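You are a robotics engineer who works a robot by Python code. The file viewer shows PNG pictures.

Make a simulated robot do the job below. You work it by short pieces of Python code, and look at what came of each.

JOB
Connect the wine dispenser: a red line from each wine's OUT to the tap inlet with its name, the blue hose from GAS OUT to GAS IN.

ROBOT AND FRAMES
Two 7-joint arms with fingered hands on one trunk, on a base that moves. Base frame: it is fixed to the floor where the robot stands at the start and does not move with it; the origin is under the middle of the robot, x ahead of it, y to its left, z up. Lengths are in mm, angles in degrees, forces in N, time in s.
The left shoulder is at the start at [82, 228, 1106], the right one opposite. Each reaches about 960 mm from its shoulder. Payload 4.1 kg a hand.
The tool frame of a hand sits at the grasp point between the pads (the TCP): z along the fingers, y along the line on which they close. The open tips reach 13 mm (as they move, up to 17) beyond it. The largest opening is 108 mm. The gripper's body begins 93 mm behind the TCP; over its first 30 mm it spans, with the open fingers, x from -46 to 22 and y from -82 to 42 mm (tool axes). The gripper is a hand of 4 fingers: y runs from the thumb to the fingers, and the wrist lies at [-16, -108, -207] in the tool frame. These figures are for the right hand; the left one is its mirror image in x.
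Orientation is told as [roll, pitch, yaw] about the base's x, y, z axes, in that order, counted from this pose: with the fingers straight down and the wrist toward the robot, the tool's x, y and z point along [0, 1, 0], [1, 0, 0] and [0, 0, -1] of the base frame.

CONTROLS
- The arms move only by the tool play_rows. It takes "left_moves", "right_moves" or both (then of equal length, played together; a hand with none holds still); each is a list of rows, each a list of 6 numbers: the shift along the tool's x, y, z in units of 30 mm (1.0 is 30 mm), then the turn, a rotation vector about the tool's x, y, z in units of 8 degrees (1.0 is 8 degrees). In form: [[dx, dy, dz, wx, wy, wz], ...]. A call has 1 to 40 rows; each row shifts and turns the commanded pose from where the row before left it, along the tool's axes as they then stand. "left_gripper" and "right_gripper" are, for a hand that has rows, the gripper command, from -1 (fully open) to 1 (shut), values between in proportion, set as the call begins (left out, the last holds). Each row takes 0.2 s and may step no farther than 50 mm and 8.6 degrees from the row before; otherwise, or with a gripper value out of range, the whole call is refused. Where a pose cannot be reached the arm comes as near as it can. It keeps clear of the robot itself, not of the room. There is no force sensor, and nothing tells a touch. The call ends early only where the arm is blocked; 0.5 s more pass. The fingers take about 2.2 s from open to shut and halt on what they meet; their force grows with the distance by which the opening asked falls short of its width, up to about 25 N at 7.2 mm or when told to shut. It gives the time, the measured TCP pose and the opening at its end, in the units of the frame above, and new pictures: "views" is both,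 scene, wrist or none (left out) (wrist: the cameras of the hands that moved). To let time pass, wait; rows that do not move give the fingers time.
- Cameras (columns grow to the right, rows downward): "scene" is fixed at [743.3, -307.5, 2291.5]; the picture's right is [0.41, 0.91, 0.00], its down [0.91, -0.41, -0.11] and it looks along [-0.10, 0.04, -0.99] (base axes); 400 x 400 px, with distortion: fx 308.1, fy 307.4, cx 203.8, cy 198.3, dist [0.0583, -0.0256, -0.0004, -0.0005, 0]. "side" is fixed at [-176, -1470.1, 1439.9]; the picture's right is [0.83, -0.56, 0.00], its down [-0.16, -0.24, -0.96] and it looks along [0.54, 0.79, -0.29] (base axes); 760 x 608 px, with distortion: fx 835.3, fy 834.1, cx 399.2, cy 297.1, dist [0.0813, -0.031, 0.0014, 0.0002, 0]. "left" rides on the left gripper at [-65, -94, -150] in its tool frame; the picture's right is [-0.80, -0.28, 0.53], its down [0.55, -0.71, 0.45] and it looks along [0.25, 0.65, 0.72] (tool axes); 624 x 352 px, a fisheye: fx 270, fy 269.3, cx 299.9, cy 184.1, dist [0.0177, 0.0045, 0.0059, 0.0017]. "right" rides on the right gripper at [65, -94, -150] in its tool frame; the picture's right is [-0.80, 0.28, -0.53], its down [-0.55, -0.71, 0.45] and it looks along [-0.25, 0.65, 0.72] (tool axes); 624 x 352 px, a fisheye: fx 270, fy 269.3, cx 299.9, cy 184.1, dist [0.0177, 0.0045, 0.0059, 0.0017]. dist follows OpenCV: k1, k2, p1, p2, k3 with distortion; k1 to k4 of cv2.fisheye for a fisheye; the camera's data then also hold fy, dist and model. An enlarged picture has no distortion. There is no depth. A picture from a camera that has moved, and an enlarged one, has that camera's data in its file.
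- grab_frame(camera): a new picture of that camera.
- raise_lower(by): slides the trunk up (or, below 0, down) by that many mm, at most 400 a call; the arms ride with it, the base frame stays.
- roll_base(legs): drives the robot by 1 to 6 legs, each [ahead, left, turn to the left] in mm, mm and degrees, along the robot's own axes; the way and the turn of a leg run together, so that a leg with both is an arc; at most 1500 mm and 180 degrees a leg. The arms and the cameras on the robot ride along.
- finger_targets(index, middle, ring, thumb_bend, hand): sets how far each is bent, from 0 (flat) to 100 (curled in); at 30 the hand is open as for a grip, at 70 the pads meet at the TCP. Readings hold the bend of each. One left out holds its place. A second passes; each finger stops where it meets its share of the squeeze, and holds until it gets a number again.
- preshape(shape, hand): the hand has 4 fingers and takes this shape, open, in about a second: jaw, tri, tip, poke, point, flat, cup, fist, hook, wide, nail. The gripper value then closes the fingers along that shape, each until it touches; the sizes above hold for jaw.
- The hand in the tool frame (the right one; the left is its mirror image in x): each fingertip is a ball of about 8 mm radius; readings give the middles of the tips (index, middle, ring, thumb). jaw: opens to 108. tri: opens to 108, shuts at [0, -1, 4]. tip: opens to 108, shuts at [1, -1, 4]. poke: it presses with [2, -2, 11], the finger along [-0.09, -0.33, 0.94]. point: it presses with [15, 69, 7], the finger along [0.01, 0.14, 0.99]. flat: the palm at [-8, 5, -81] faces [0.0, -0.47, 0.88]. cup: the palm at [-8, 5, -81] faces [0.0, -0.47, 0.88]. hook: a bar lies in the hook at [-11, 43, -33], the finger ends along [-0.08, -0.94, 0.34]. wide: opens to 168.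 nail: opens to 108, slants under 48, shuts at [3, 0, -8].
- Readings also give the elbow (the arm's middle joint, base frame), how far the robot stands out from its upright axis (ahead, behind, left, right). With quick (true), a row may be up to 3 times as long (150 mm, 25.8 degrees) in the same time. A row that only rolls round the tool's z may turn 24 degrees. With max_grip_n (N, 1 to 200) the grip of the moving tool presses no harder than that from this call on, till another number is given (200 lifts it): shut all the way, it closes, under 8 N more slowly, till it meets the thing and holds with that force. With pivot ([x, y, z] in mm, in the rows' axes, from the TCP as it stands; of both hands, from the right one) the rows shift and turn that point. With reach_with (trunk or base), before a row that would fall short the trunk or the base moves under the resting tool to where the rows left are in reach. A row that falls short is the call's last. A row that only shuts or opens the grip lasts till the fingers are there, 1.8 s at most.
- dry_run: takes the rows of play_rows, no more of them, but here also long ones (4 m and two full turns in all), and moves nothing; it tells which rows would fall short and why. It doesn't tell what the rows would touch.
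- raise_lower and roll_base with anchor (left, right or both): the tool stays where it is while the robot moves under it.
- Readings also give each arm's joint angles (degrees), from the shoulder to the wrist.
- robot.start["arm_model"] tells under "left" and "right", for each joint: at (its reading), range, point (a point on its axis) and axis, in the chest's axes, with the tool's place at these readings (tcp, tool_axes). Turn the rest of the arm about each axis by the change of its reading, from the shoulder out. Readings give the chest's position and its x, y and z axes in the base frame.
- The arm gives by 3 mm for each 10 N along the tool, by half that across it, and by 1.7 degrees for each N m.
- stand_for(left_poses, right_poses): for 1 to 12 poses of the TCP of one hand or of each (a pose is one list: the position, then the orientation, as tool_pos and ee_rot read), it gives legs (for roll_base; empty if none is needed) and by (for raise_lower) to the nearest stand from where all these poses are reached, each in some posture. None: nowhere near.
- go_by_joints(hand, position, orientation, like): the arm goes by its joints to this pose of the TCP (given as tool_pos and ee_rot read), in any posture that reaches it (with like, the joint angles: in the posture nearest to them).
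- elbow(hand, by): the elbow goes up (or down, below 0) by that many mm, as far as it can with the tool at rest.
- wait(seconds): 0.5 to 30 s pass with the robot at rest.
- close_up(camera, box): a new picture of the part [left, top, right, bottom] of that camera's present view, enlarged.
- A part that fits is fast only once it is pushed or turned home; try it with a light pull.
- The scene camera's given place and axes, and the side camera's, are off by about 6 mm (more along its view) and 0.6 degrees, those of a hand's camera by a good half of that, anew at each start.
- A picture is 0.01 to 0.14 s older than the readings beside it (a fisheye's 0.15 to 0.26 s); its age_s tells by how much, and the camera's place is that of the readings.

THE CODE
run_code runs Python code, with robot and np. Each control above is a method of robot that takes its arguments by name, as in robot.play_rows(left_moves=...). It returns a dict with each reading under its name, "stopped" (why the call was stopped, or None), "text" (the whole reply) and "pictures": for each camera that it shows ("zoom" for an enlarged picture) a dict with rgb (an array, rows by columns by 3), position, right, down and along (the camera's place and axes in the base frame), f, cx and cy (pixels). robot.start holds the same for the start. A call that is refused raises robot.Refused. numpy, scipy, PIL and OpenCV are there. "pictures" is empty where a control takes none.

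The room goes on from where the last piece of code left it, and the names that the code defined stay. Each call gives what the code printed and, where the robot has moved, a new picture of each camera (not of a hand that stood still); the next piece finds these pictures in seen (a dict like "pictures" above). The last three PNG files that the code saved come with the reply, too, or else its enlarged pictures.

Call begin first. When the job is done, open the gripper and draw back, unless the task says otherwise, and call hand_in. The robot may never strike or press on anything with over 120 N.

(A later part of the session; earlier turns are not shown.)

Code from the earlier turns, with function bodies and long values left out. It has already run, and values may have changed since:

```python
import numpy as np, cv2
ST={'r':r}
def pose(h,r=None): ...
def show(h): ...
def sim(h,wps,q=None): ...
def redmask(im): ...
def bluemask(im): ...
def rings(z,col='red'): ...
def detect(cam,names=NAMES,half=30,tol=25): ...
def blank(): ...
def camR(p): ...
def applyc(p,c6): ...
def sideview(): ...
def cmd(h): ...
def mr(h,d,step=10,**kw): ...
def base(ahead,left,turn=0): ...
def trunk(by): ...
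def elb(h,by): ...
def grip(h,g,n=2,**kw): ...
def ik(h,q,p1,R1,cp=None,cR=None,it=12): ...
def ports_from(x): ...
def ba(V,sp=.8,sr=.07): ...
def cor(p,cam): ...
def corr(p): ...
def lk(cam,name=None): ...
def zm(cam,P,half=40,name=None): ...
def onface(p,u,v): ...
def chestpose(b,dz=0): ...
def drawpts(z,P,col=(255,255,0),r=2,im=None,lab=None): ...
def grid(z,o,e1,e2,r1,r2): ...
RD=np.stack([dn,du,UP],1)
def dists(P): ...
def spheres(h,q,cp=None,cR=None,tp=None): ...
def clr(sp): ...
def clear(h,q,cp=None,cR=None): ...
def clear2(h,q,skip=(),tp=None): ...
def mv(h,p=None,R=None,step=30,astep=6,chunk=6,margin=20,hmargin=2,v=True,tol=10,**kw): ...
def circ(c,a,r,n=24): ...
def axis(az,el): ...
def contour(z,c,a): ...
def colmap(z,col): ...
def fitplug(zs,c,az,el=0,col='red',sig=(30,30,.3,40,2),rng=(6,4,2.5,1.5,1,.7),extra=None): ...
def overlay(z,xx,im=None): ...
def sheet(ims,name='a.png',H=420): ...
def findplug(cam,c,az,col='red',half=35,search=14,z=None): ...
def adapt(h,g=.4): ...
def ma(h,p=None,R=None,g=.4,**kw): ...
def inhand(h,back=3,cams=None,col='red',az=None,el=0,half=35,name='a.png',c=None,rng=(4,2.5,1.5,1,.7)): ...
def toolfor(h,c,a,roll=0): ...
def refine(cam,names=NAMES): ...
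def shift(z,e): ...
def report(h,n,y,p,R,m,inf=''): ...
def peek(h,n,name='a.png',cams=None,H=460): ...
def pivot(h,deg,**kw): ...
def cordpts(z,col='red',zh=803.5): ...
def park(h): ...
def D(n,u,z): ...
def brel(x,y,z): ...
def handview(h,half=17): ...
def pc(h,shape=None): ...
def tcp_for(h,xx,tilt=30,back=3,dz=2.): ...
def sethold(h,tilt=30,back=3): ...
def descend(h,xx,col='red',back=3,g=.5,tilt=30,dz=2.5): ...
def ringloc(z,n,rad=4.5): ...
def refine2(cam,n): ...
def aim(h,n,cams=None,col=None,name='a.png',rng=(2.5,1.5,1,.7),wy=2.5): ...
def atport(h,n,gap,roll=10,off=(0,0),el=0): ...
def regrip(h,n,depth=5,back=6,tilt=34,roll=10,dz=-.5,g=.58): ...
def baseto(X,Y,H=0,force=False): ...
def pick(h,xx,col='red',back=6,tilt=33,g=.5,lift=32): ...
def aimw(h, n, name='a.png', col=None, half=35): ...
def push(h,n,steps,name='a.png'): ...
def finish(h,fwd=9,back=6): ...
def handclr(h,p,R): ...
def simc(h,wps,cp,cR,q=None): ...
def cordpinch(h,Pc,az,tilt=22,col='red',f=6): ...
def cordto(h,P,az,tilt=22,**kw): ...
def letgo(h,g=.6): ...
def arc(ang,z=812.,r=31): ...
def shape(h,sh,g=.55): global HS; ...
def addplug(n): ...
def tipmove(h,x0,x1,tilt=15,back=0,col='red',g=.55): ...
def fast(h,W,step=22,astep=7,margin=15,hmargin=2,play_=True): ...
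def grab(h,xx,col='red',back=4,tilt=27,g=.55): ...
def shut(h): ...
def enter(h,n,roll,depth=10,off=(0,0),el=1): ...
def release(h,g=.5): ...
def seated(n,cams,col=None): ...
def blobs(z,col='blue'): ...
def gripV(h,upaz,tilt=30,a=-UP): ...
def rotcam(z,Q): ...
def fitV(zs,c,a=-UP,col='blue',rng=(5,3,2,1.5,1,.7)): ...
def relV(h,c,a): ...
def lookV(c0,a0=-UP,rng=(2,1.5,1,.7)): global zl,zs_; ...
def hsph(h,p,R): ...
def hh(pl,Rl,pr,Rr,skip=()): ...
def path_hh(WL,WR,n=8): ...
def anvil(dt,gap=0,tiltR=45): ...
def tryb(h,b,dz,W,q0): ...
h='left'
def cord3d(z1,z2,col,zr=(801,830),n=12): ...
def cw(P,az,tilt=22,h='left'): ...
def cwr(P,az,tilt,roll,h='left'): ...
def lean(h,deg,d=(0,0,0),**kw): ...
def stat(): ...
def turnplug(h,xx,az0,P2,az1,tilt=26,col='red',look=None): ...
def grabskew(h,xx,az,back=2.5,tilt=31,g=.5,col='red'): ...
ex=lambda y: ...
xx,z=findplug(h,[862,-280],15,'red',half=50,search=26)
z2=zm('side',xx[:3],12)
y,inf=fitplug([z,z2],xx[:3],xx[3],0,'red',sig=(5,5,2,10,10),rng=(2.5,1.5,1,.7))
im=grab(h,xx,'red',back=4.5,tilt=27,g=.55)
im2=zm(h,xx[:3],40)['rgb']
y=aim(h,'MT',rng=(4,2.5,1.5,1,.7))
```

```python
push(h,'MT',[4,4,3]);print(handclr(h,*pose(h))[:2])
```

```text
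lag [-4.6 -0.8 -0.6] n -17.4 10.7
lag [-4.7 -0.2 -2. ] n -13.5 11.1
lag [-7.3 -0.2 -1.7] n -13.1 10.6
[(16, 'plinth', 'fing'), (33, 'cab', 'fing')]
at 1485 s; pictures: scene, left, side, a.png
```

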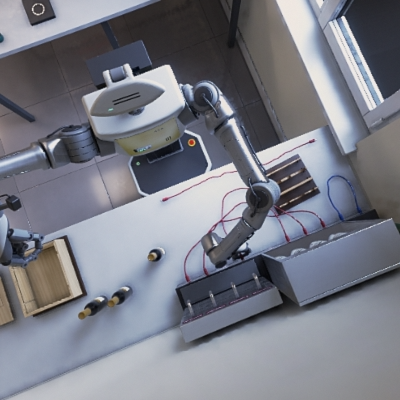

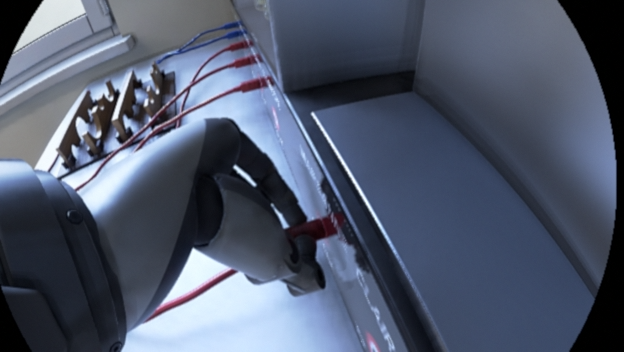

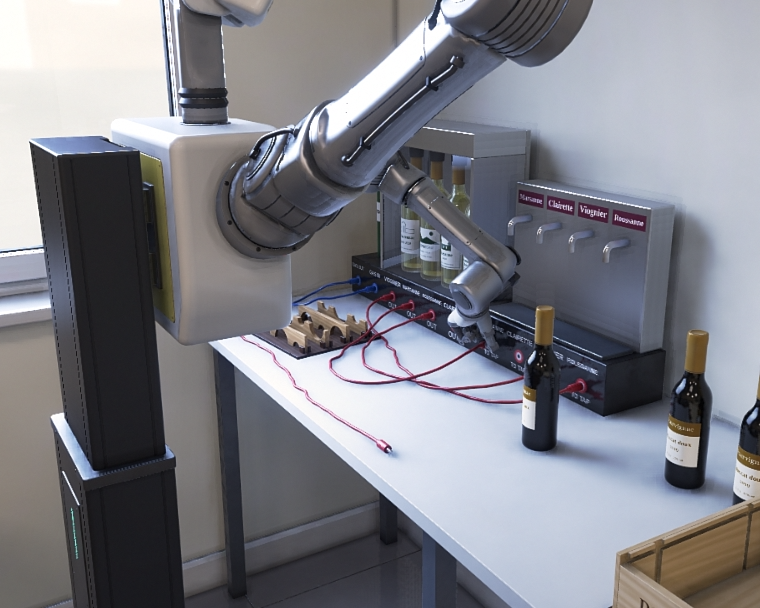

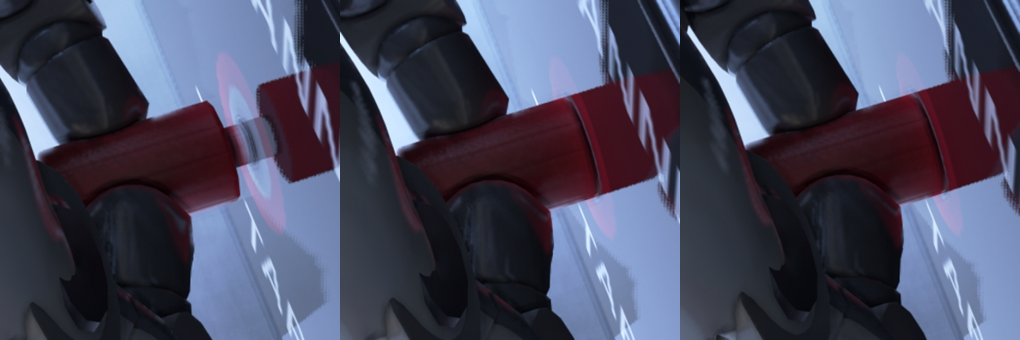

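```python
push(h,'MT',[-5,-4.5],name='b.png')
finish(h,9,6);addplug('MT')
ov,raw=seated('MT',['left','side'])
sheet(raw+[zm('side',[680,-100,820],130)['rgb']],'a.png',480)
```

```text
lag [-2.8 -0.5 -1.8] n -13.6 10.7
lag [ 0.  -1.2 -1.3] n -15.3 9.4
left w 26.8 [-2.0, 21.3, -6.8] [0.0, -21.1, -9.0]
MT front [ 0.6  0.3 -0.6] daz 0.1 el -0.9 [(42, 58, 0.11), (40, 58, 0.15)]
at 1499 s; pictures: scene, left, side, b.png, a.png
```

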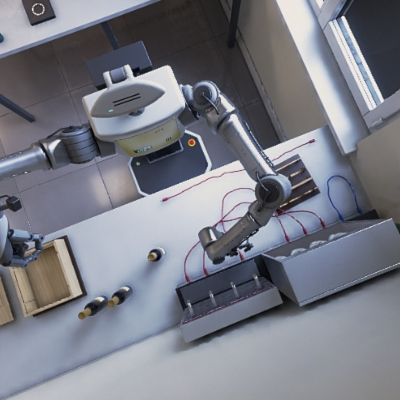

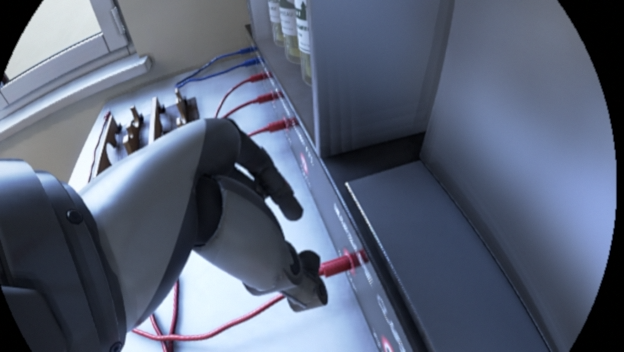

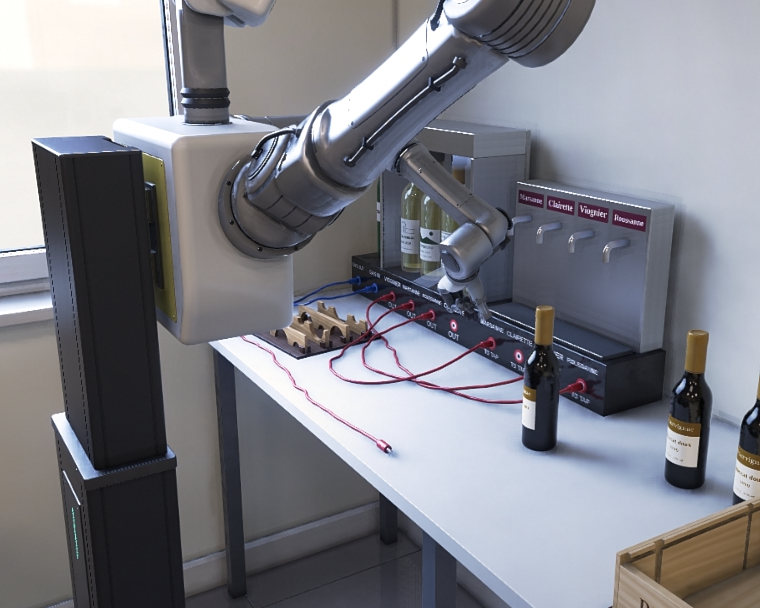

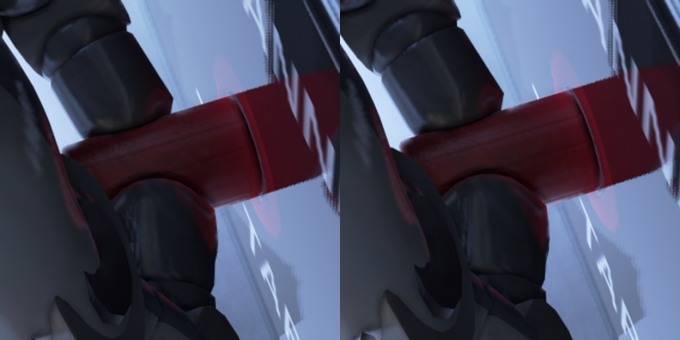

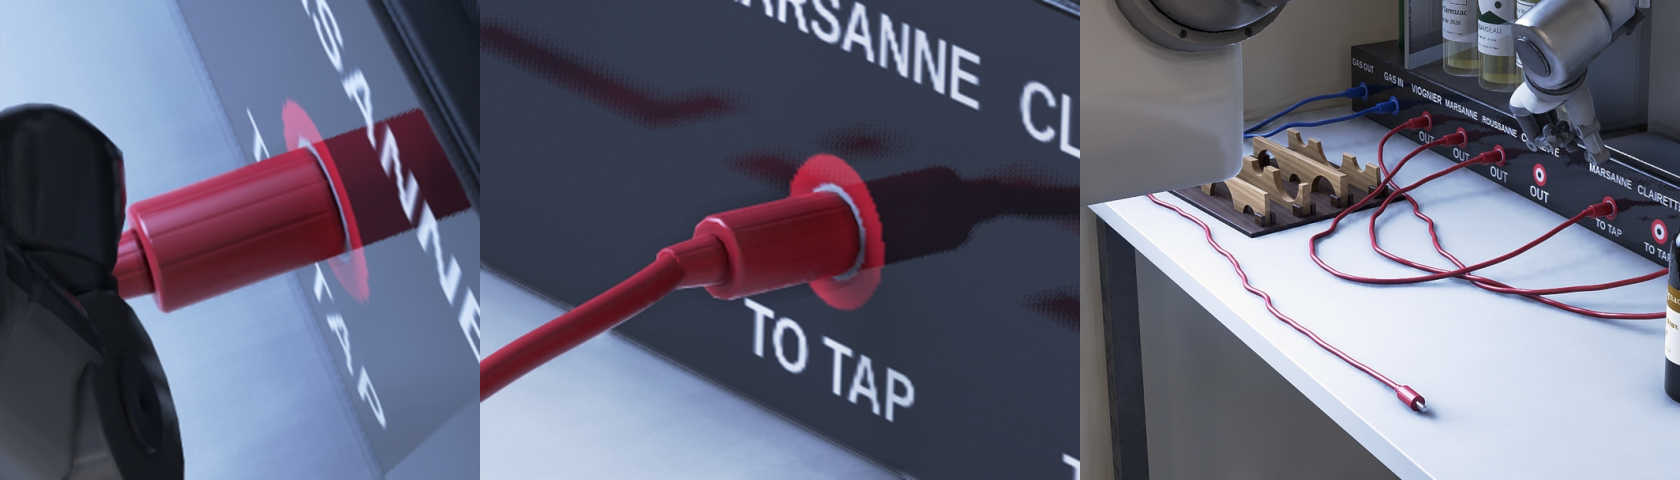

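```python
ma(h,*cw([800,-215,960],-25,26),step=15,astep=5,v=False)
ma(h,*cw([690,-260,1010],-85,14),step=20,astep=5,v=False)
baseto(60,-370,0)
ma(h,*cw([520,-335,915],-92,14),step=20,astep=5)
z=zm(h,[515,-370,804],90);C=cordpts(z,'red');k=(C[:,0]<560)&(C[:,1]<-250);C=C[k];print(C[np.argsort(C[:,1])][::16].round(0)[:,:2].tolist())
sheet([z['rgb']],'a.png',500)
```

```text
way (203, 'taps', 'fing', 'left')
base [57.7, -368.5, -0.5]
left [520.0, -335.3, 904.5] [-13.8, -0.1, -1.9] w 26.8 q [99.7, 36.0, -114.2, 129.8, -148.4, 64.4, -38.3] elb [519.1, -67.6, 1350.0]
   err [-0.3 -0.2 -2. ] [(123, 'table', 'ring'), (228, 'bottle', 'fing'), (318, 'pVT', 'fing')]
[[512.0, -421.0], [513.0, -408.0], [514.0, -390.0], [514.0, -378.0], [515.0, -364.0], [515.0, -352.0], [515.0, -341.0], [514.0, -331.0], [509.0, -271.0]]
at 1513 s; pictures: scene, right, left, side, a.png
```

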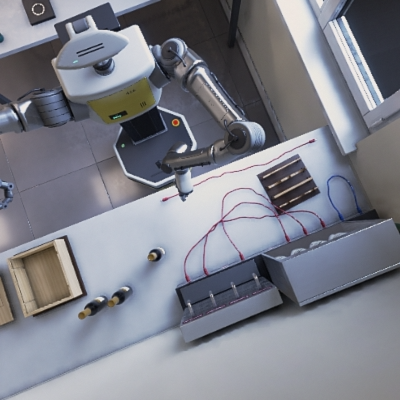

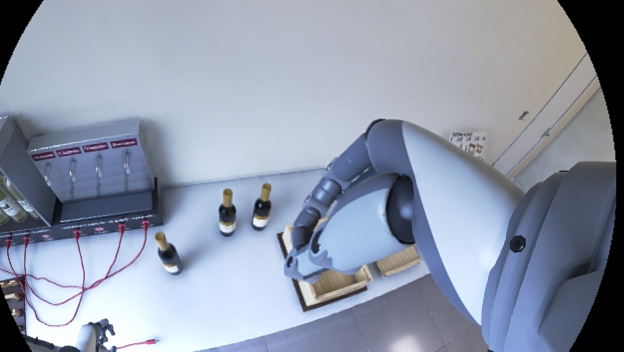

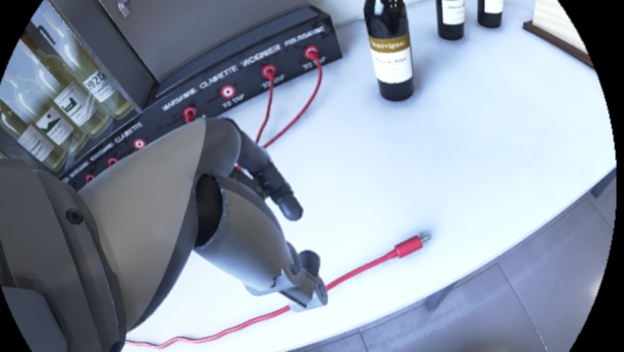

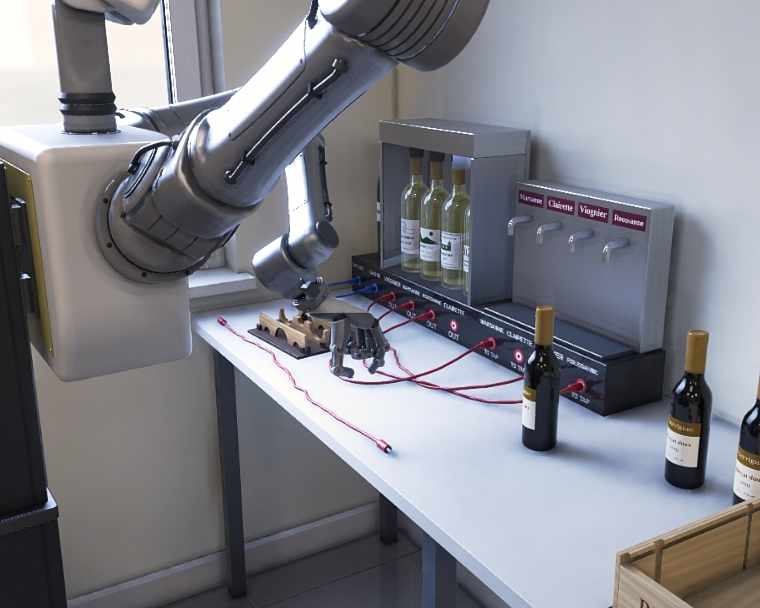

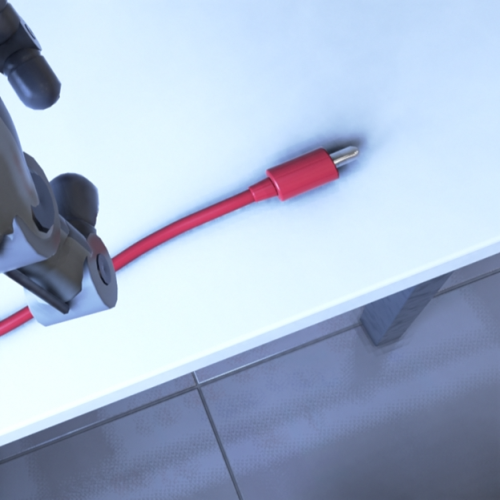

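```python
WW=[cw([535,-420,835],-82,14),cw([570,-560,835],-82,14),cw([592,-720,830],-86,14),cw([594,-728,812],-86,14)]
sim(h,[cw([515,-340,809.3],-90,14)]+WW)
cordpinch(h,[515,-342],-90,14,'red',8)
for W_ in WW[:3]: ma(h,*W_,step=12,astep=4,v=False)
mv(h,*WW[3],step=4,hmargin=0)
letgo(h,.55);adapt(h);ma(h,*cw([570,-650,920],-86,14),step=15,v=False)
sheet([zm('side',[600,-350,820],220)['rgb']],'a.png',600)
```

```text
[ 515.3 -340.1  800.8] q [  86.   29. -117.  120. -159.   68.  -36.] err 0.000 end [(19, 'table', 'ring'), (227, 'bottle', 'fing'), (304, 'pVT', 'fing')] worst (19, 'table', 'ring')
[ 535.3 -420.   826.5] q [  89.   20. -109.  111. -145.   73.  -36.] err 0.000 end [(44, 'table', 'ring'), (160, 'bottle', 'fing'), (283, 'pRT', 'fing')] worst (32, 'table', 'ring')
[ 570.3 -560.   826.5] q [  90.    4. -102.   85. -135.   68.  -48.] err 0.000 end [(44, 'table', 'ring'), (72, 'bottle', 'fing'), (241, 'b2', 'fing')] worst (44, 'table', 'ring')
[ 592.3 -720.   821.5] q [  86.  -18.  -94.   45. -130.   59.  -72.] err 0.001 end [(39, 'table', 'ring'), (120, 'bottle', 'fing'), (133, 'crate', 'cam')] worst (39, 'table', 'ring')
[ 594.3 -728.   803.5] q [  83.  -21.  -92.   39. -133.   58.  -76.] err 0.001 end [(21, 'table', 'ring'), (120, 'crate', 'cam'), (125, 'bottle', 'fing')] worst (21, 'table', 'ring')
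left w 19.7 [-2.2, 18.2, -7.2] [-0.1, -17.4, -8.4]
cord off -0.8
left w 0.1 [-2.9, 7.9, -6.9] [-2.5, -7.1, -7.4]
left [595.2, -727.4, 805.1] [-13.9, 0.0, 3.9] w 0.1 q [79.5, -18.9, -85.4, 42.5, -140.5, 61.4, -77.3] elb [431.3, -364.1, 1138.1]
   err [0.9 0.6 1.6] [(23, 'table', 'ring'), (121, 'crate', 'cam'), (126, 'bottle', 'fing')]
left w 22.9 [-2.4, 19.9, -7.6] [-0.5, -19.6, -9.4]
at 1547 s; pictures: scene, left, side, a.png
```

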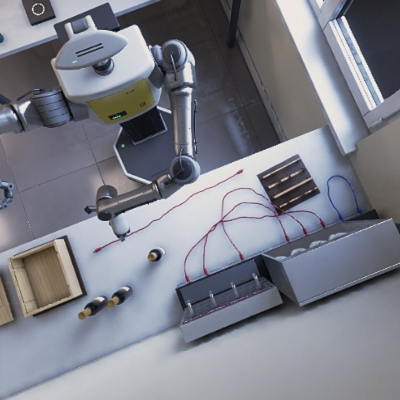

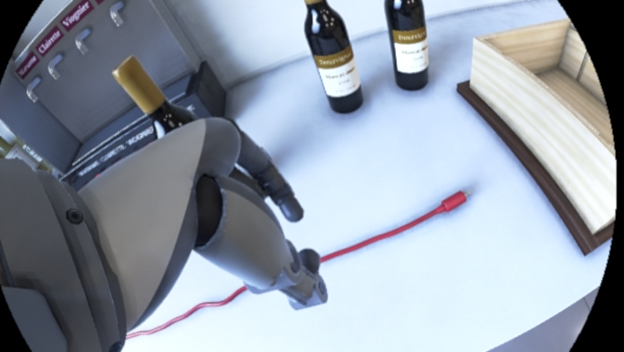

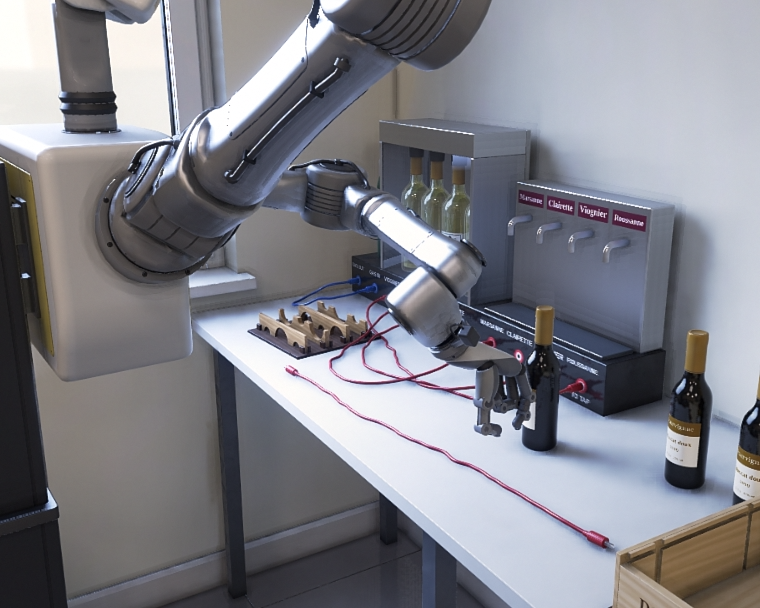

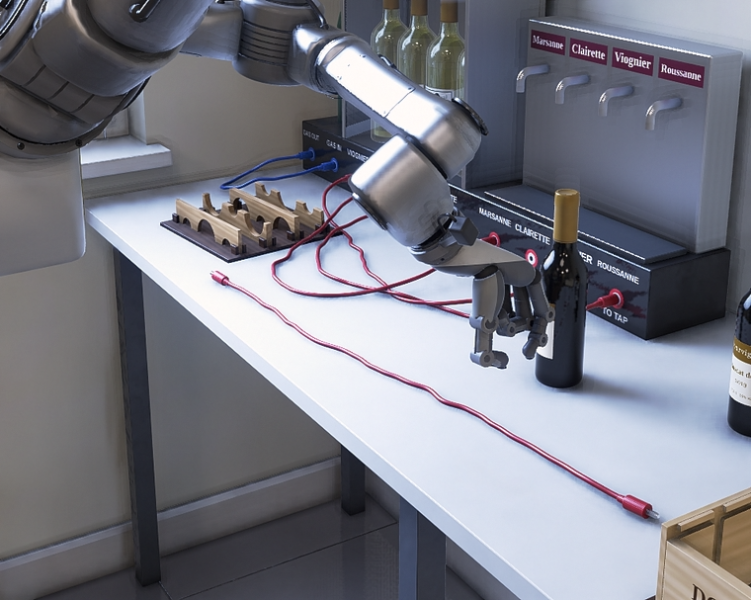

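```python
ma(h,*cw([560,-450,960],-88,14),step=25,v=False)
ma(h,*cw([545,-90,930],-90,12),step=25)
z=zm(h,[535,-90,804],90);C=cordpts(z,'red');k=(C[:,0]<575)&(C[:,1]>-220);C=C[k];print(C[np.argsort(C[:,1])][::16].round(0)[:,:2].tolist())
sim(h,[cw([535,-100,809.3],-90,12)])
sheet([z['rgb']],'a.png',450)
```

```text
left [546.2, -87.3, 920.6] [-12.0, -0.2, 0.4] w 22.9 q [76.9, 86.1, -100.0, 128.5, -142.6, 39.5, -87.0] elb [315.9, 205.7, 1322.2]
   err [ 0.9  2.5 -0.9] [(139, 'slats', 'ring'), (140, 'table', 'ring'), (158, 'rbase', 'ring')]
[[548.0, -219.0], [547.0, -210.0], [549.0, -198.0], [552.0, -182.0], [554.0, -169.0], [553.0, -162.0], [551.0, -147.0], [550.0, -138.0], [551.0, -126.0], [551.0, -118.0], [551.0, -111.0], [550.0, -103.0], [550.0, -95.0], [549.0, -88.0], [549.0, -78.0]]
[535.3 -99.8 800.8] q [  56.   75.  -91.  122. -161.   42.  -79.] err 0.000 end [(20, 'table', 'ring'), (96, 'rbase', 'ring'), (101, 'slats', 'fing')] worst (20, 'table', 'ring')
at 1558 s; pictures: scene, left, side, a.png
```

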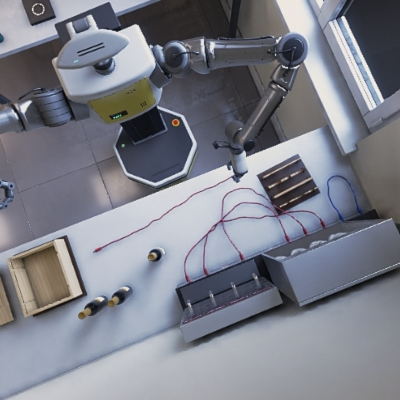

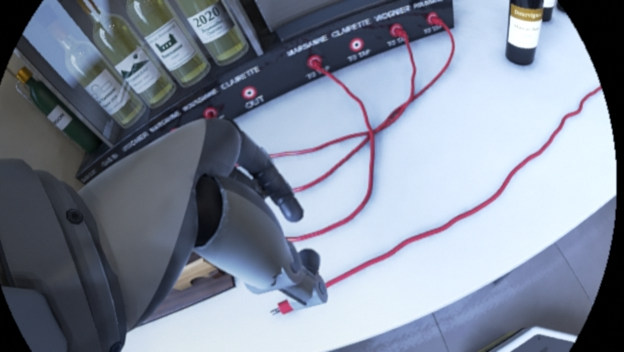

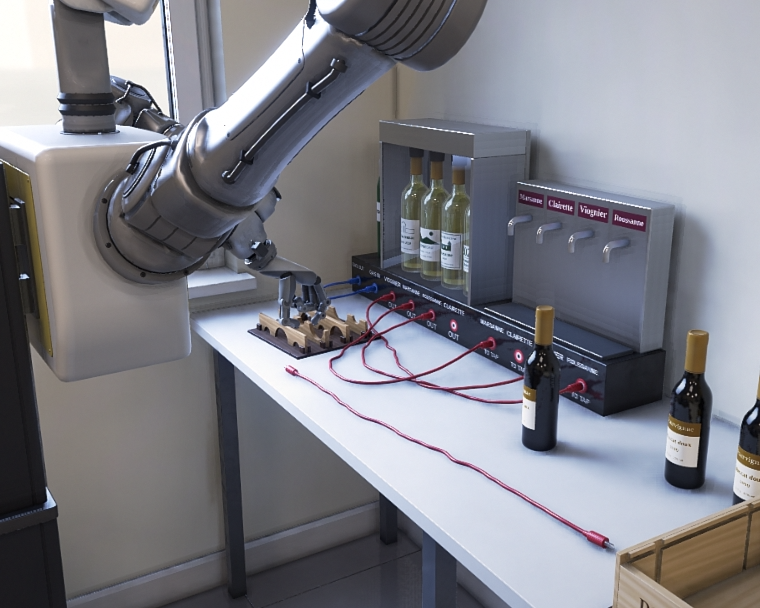

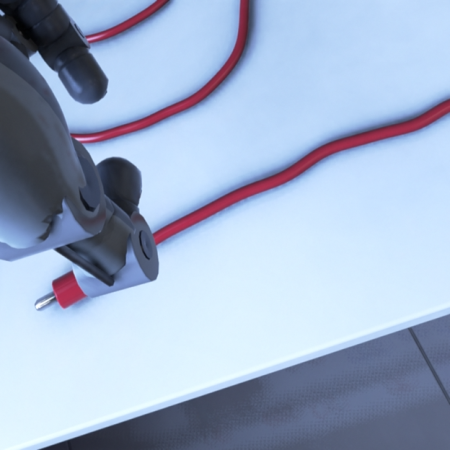

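```python
q0=ST['r']['left_joint angles']
WW=[cw([550,-102,880],-89,14),cw([550,-102,809.3],-89,14),cw([630,-160,850],-115,14),cw([730,-165,855],-132,14),cw([815,-125,850],-138,14),cw([810,-128,813],-138,14)]
for b in [(110,-150,-10),(100,-130,0),(110,-100,-15),(90,-180,0)]:
    print(b,[tryb(h,b,0,WW[:k],q0) for k in (2,6)])
```

```text
(110, -150, -10) [((119, 'table', 'wrist'), np.float64(0.006), array([  83.,   37., -122.,  130., -164.,   77.,  -26.])), ((84, 'cab', 'wrist'), np.float64(0.006), array([  90.,   35., -131.,   70., -163.,  -14.,  -67.]))]
(100, -130, 0) [((118, 'table', 'wrist'), np.float64(0.0), array([  64.,   38.,  -93.,  122., -161.,   75.,  -63.])), ((84, 'cab', 'wrist'), np.float64(0.002), array([  92.,   14., -136.,   52., -158.,  -24.,  -63.]))]
(110, -100, -15) [((119, 'table', 'wrist'), np.float64(0.002), array([  61.,   46.,  -96.,  130., -164.,   85.,  -50.])), ((84, 'cab', 'wrist'), np.float64(0.002), array([  94.,   31., -145.,   67., -128.,  -19.,  -89.]))]
(90, -180, 0) [((118, 'table', 'wrist'), np.float64(0.0), array([  63.,   47.,  -93.,  124., -162.,   69.,  -65.])), ((84, 'cab', 'wrist'), np.float64(0.001), array([  91.,   19., -137.,   50., -158.,  -28.,  -66.]))]
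at 1558 s; pictures: none, as the robot has not moved
```

```python
ma(h,*cw([525,-300,960],-88,14),step=25,v=False)
baseto(100,-150,-3)
ma(h,*cw([550,-102,900],-89,14),step=15,v=True)
cordpinch(h,[550,-102],-89,14,'red',8)
for W_ in [cw([580,-130,845],-100,14),cw([635,-165,855],-115,14),cw([730,-170,858],-130,14)]:
    ma(h,*W_,step=10,astep=3,v=False)
show(h)
sheet([zm('side',[680,-300,820],160)['rgb'],zm('scene',[680,-300,805],90)['rgb']],'a.png',560)
```

```text
way (115, 'wall', 'elbow', 'left')
base [100.1, -155.6, -3.0]
left [549.9, -101.9, 893.7] [-14.3, 0.3, 1.0] w 22.9 q [73.4, 48.5, -90.6, 133.8, -150.6, 78.2, -59.7] elb [540.0, 253.4, 1221.5]
   err [-0.4  0.2  2.2] [(111, 'table', 'ring'), (130, 'slats', 'ring'), (143, 'rbase', 'ring')]
left w 19.1 [-1.7, 17.8, -6.8] [-1.2, -17.8, -9.2]
cord off 1.7
left w 0.0 [-2.9, 8.8, -6.6] [-2.2, -9.0, -7.4]
left [730.4, -169.2, 851.1] [-13.9, 0.0, -39.9] w 0.0 q [101.8, 27.8, -134.0, 82.0, -122.1, -3.9, -94.2] elb [580.6, 83.5, 1337.7]
at 1586 s; pictures: scene, right, left, side, a.png
```

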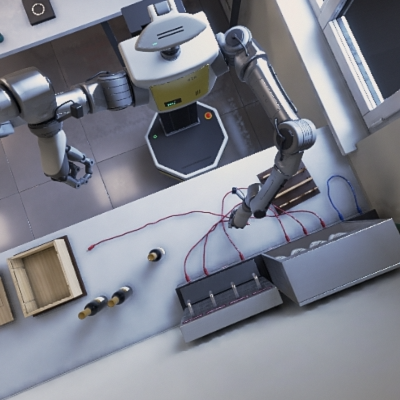

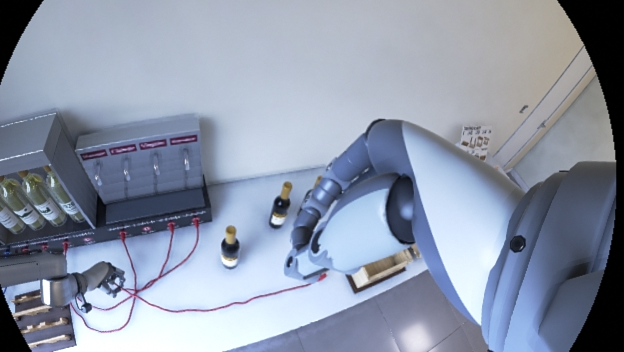

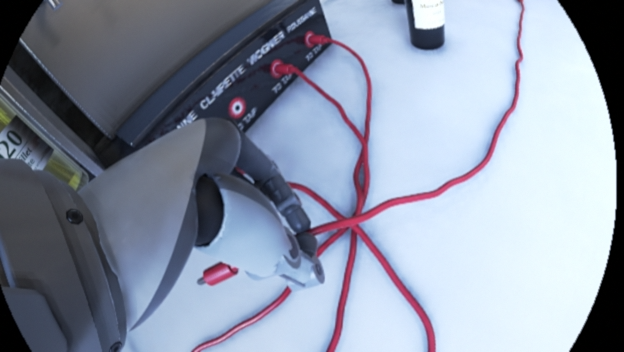

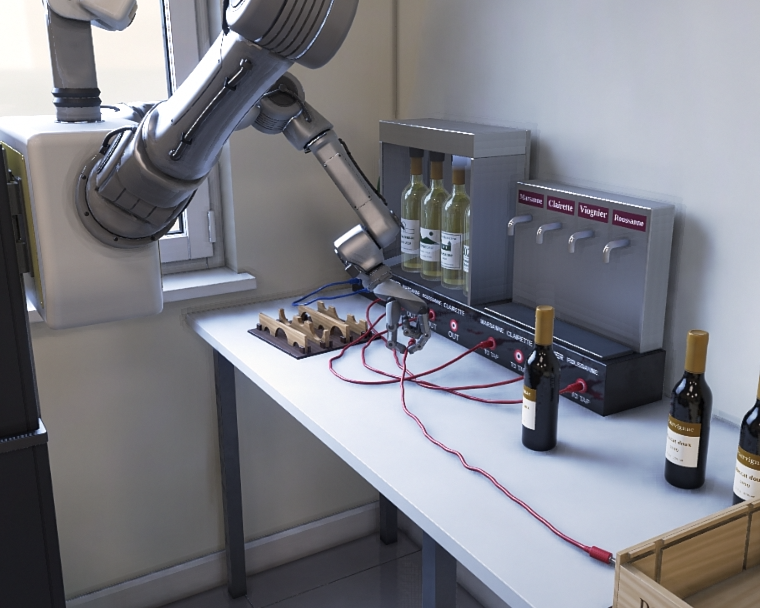

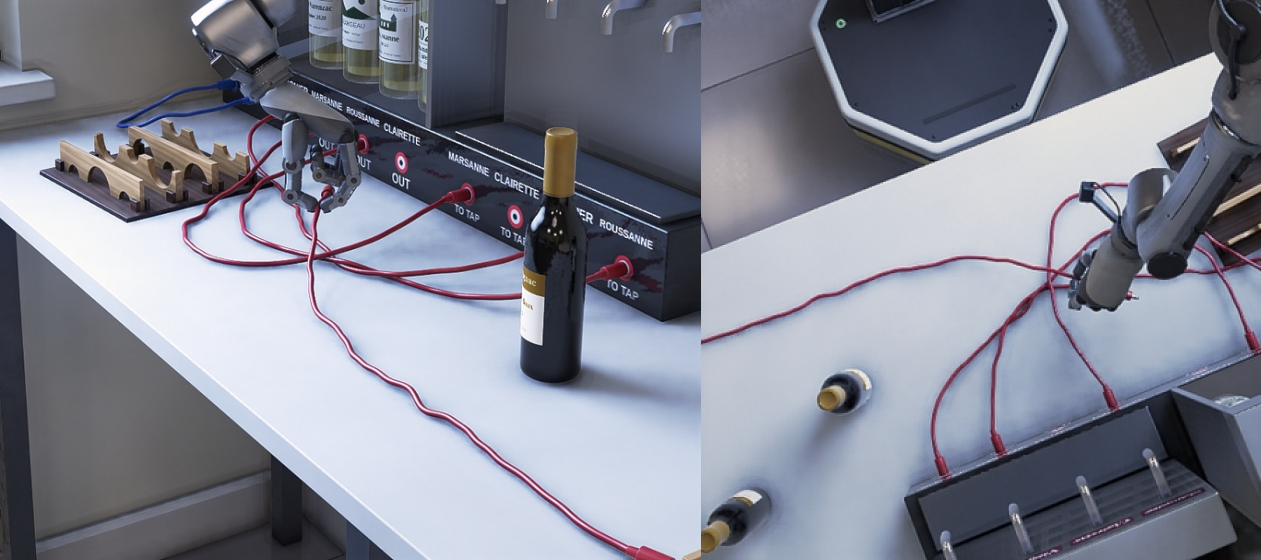

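```python
for W_ in [cw([780,-135,860],-137,14),cw([822,-108,852],-142,14),cw([818,-108,828],-144,14)]:
    ma(h,*W_,step=8,astep=2,v=False,margin=15)
mv(h,*cw([802,-112,817],-146,14),step=4,astep=2,hmargin=0)
im=zm('scene',[760,-170,805],45)['rgb']
letgo(h,.55);adapt(h)
ma(h,*cw([780,-120,930],-120,14),step=12,astep=3,v=False)
ma(h,*cw([740,-130,990],-80,16),step=15,astep=4)
sheet([im,zm('side',[780,-150,820],90)['rgb'],zm(h,[840,-90,807],70)['rgb']],'a.png',500)
```

```text
left [801.8, -111.5, 807.4] [-13.9, -0.1, -55.9] w 0.0 q [94.2, 19.7, -145.8, 54.3, -141.4, -33.5, -81.5] elb [586.0, 54.8, 1268.1]
   err [-0.3  0.8 -1.1] [(25, 'table', 'ring'), (57, 'plinth', 'fing'), (59, 'cab', 'fing')]
left w 24.3 [-2.6, 20.4, -7.2] [0.1, -21.4, -9.2]
left [739.9, -130.4, 980.2] [-15.8, -0.1, 9.7] w 24.6 q [110.7, 40.8, -118.7, 102.8, -122.6, 43.2, -55.3] elb [547.2, 144.6, 1418.6]
   err [-0.5 -0.1 -1.3] [(135, 'cab', 'fing'), (175, 'taps', 'fing'), (177, 'plinth', 'fing')]
at 1607 s; pictures: scene, left, side, a.png
```

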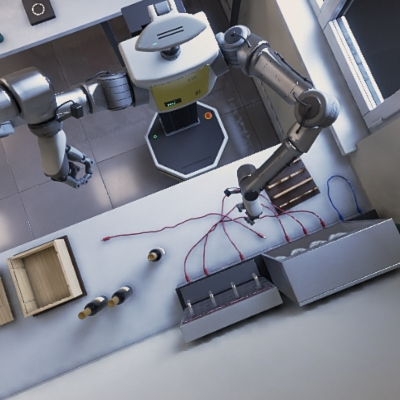

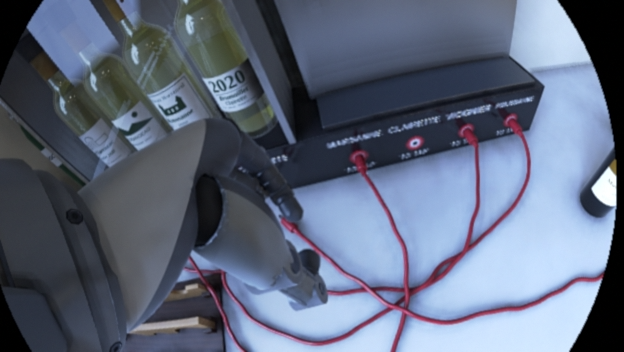

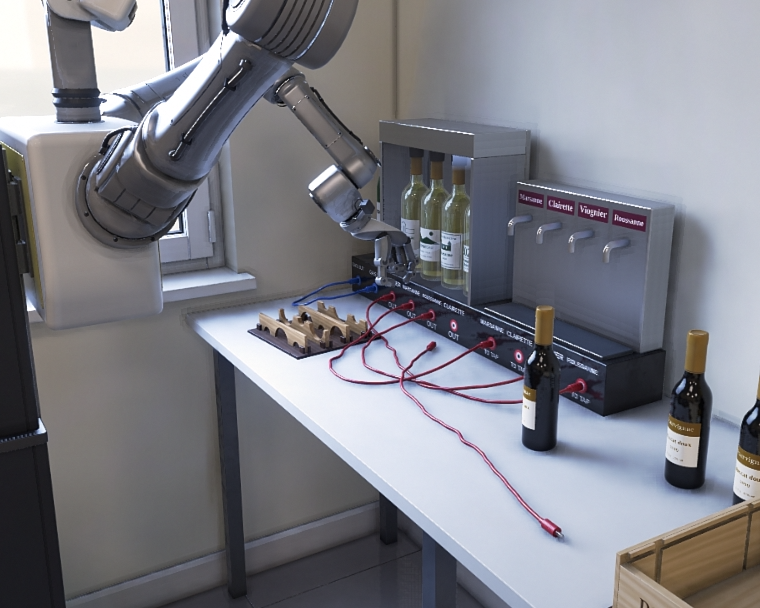

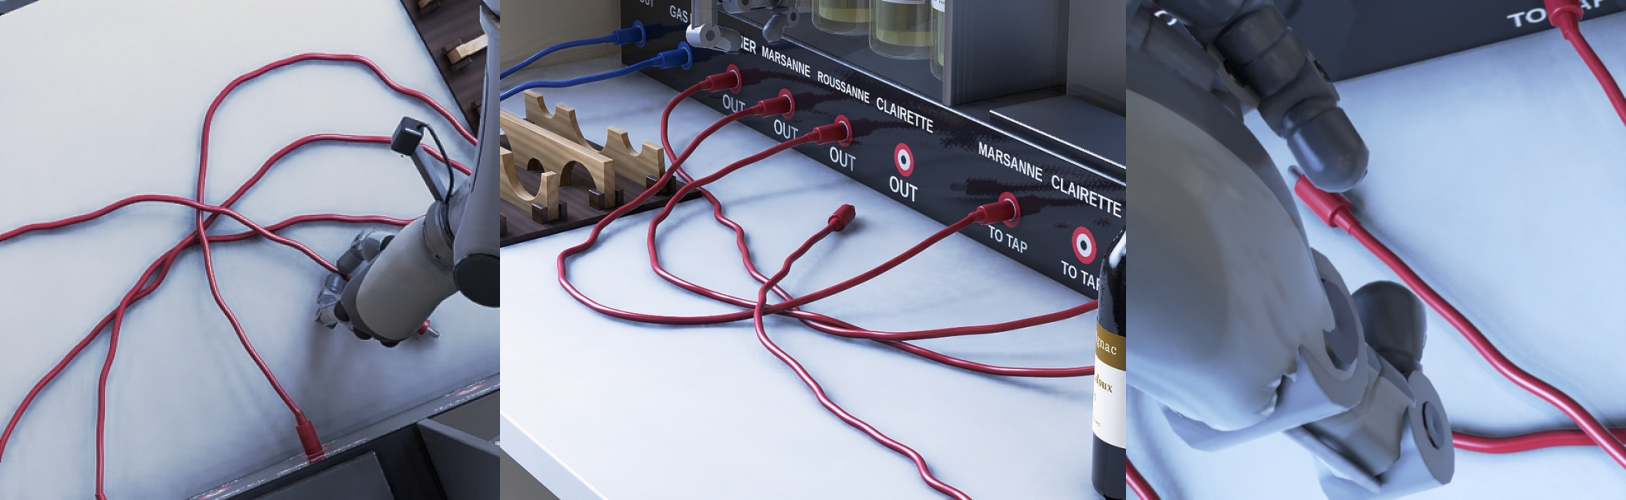

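```python
ma(h,*cw([660,-40,1000],-75,16),step=20,v=False)
baseto(218,-290,2)
ma(h,*cw([800,-130,950],-30,28),step=15,astep=5,v=False)
ma(h,*cw([830,-100,868],25,30),step=12,astep=5)
xx,z=findplug(h,[862,-75],35,'red',half=50,search=22)
z2=zm('side',xx[:3],12);y,inf=fitplug([z,z2],xx[:3],xx[3],0,'red',sig=(5,5,2,10,10),rng=(2.5,1.5,1,.7));print(y,inf)
print(handclr(h,*tcp_for(h,xx,32,4.5,1.2)))
sethold(h,32,4.5);sim(h,[tcp_for(h,xx,32,4.5,1.2),atport(h,'CO',25,0),atport(h,'CO',-13,0)])
sheet([overlay(z,y),overlay(z2,y)],'a.png',420)
```

```text
way (102, 'cab', 'fing', 'left')
base [212.3, -288.1, 2.2]
left [832.7, -101.5, 859.3] [-30.0, -0.1, 114.8] w 24.6 q [84.0, 26.6, -103.4, 77.8, -110.3, 98.6, 14.8] elb [675.5, 8.4, 1223.8]
   err [ 0.6 -2.8 -0.5] [(66, 'table', 'ring'), (76, 'taps', 'cam'), (82, 'pMT', 'fing')]
plug [862.5 -72.6 807.5  34.2  -0. ] [(53, 58, 0.04)] 0.94
[863.2 -71.2 805.1  29.7   5.5] [(50, 58, 0.22), (46, 58, 0.12)]
[(6, 'table', 'ring'), (38, 'cab', 'cam'), (50, 'plinth', 'cam'), (58, 'pMT', 'palm')]
[860.9 -73.3 800.6] q [  78.   21. -104.   59. -111.   95.   12.] err 0.001 end [(6, 'table', 'ring'), (36, 'cab', 'cam'), (48, 'plinth', 'cam')] worst (6, 'table', 'ring')
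[881.3 -58.1 834.6] q [  85.   34. -112.   85. -128.   79.    1.] err 0.000 end [(40, 'pRO', 'fing'), (40, 'table', 'ring'), (55, 'plinth', 'fing')] worst (17, 'table', 'ring')
[919.3 -60.2 834.6] q [  85.   32. -111.   77. -126.   76.   -5.] err 0.000 end [(17, 'plinth', 'fing'), (19, 'cab', 'fing'), (31, 'pRO', 'fing')] worst (17, 'plinth', 'fing')
at 1621 s; pictures: scene, right, left, side, a.png
```

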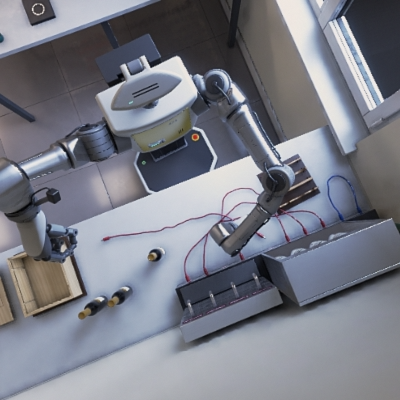

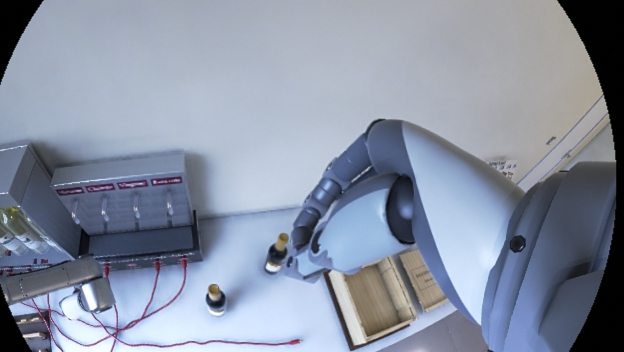

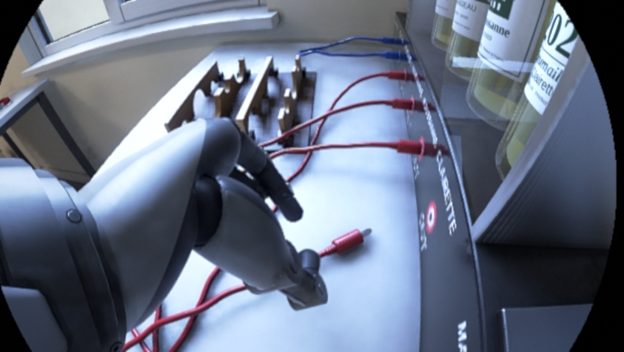

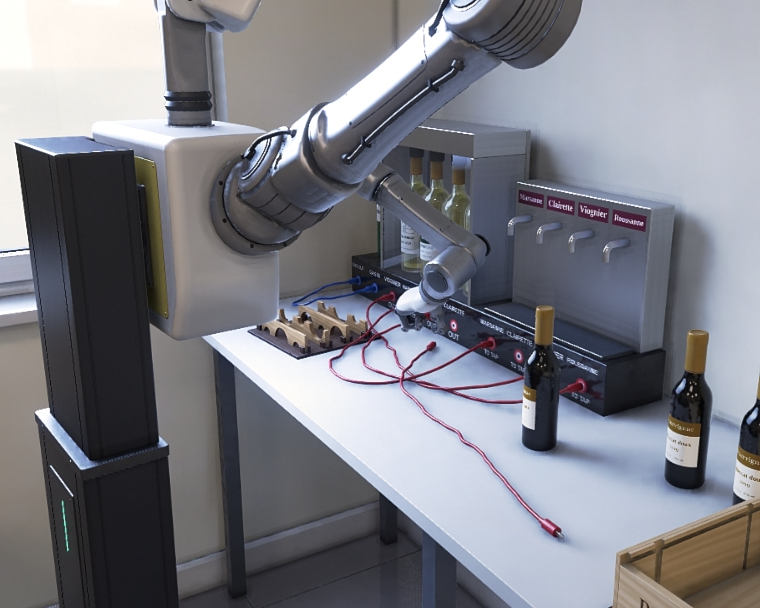

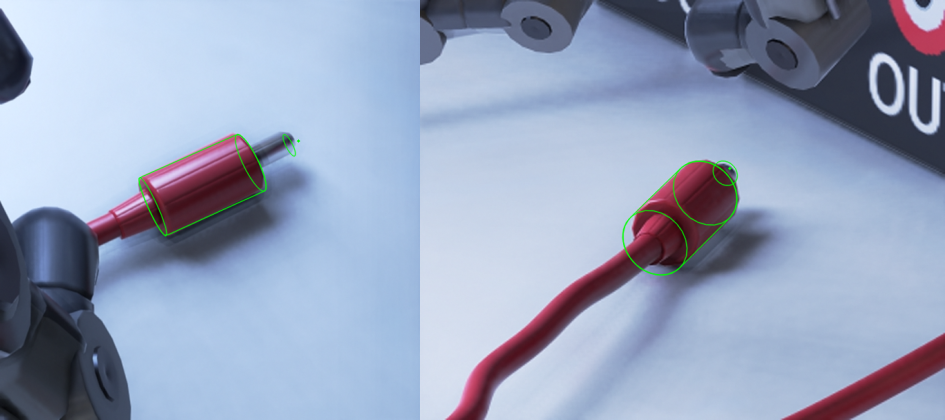

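```python
print(handclr(h,*tcp_for(h,xx,27,4.5,1.2)));sethold(h,27,4.5);print(handclr(h,*atport(h,'CO',-13,0)))
im=grab(h,xx,'red',back=4.5,tilt=27,g=.55)
shut(h);im2=zm(h,xx[:3],40)['rgb'];sheet([im,im2],'b.png',380)
fast(h,[cw([870,-68,835],18,27),atport(h,'CO',18,0),atport(h,'CO',6,0)],step=10,astep=6,margin=10);adapt(h,.4);print(ST['r']['left_grip_width'])
y=aim(h,'CO',rng=(4,2.5,1.5,1,.7))
```

```text
[(9, 'table', 'ring'), (25, 'cab', 'cam'), (46, 'plinth', 'cam'), (59, 'pMT', 'palm')]
[(18, 'plinth', 'fing'), (20, 'cab', 'fing'), (32, 'pRO', 'fing'), (43, 'table', 'ring')]
left w 24.6 [-2.6, 20.4, -7.2] [0.1, -21.4, -9.2]
refit [863.7 -73.2 807.5  34.5   0. ] [(46, 58, 0.04)] shift [ 1.7 -0.7  0. ]
left [861.9, -74.1, 801.4] [-27.1, 0.0, 124.0] w 24.8 q [77.7, 22.4, -102.7, 58.3, -108.6, 95.0, 7.8] elb [669.5, -2.7, 1174.2]
   err [0.3 0.2 1. ] [(10, 'table', 'ring'), (25, 'cab', 'cam'), (47, 'plinth', 'cam')]
left w 12.3 [-2.0, 13.4, -8.0] [-1.1, -13.4, -8.6]
9.3
ring left score 0.130 [ 0.8 -0.1  0.2]; ring side score 0.205 [-0.1  0.1 -0. ]; 
tip-port (n,u,z) [-5.4  2.6 -0.3] daz 2.0 el 0.4 [(31, 58, 0.13), (19, 58, 0.15)] rel pinch [ 2.9  0.5 -5.2]
at 1636 s; pictures: scene, left, side, b.png, a.png
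```

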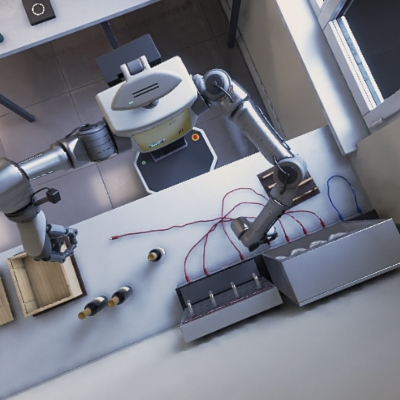

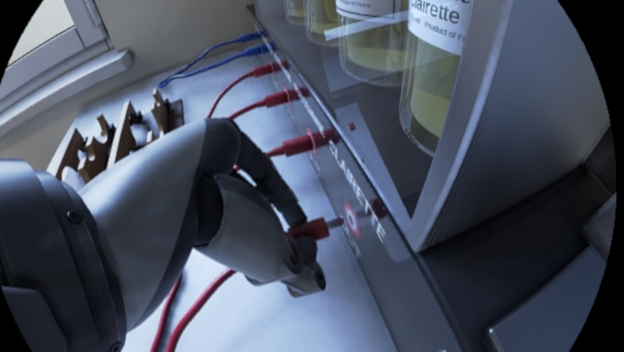

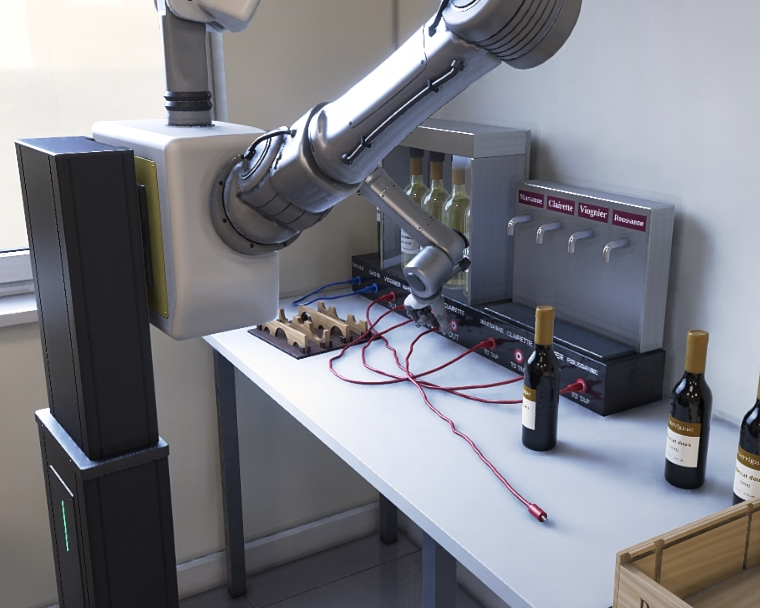

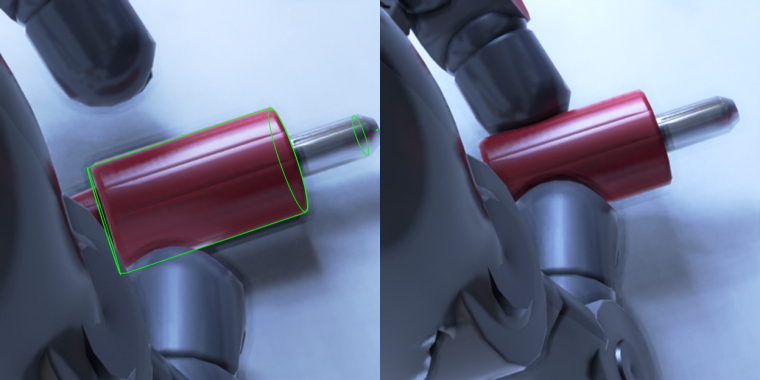

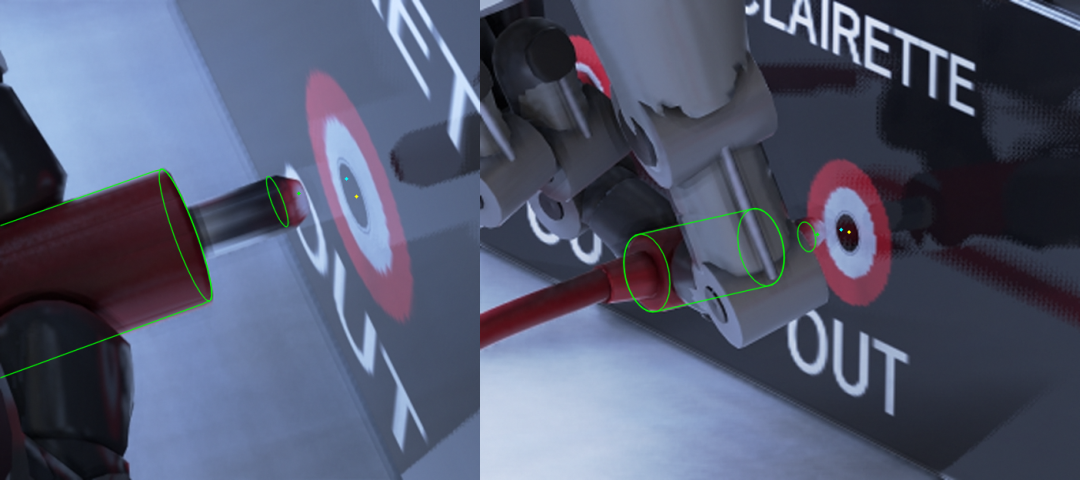

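```python
fast(h,[atport(h,'CO',3.5,0,off=(.3,.9),el=.5),atport(h,'CO',2,0,off=(.3,.9),el=.5),atport(h,'CO',-11,0,off=(.3,.7),el=.5)],step=4,play_=None)
print('lag',(pose(h)[0]-cmd(h)[0])@RD,ST['r']['left_grip_width'],handclr(h,*pose(h))[:2]);peek(h,'CO')
```

```text
lag [-4.9  0.9 -1.5] 9.3 [(22, 'plinth', 'fing'), (24, 'cab', 'fing')]
at 1643 s; pictures: scene, left, side, a.png
```

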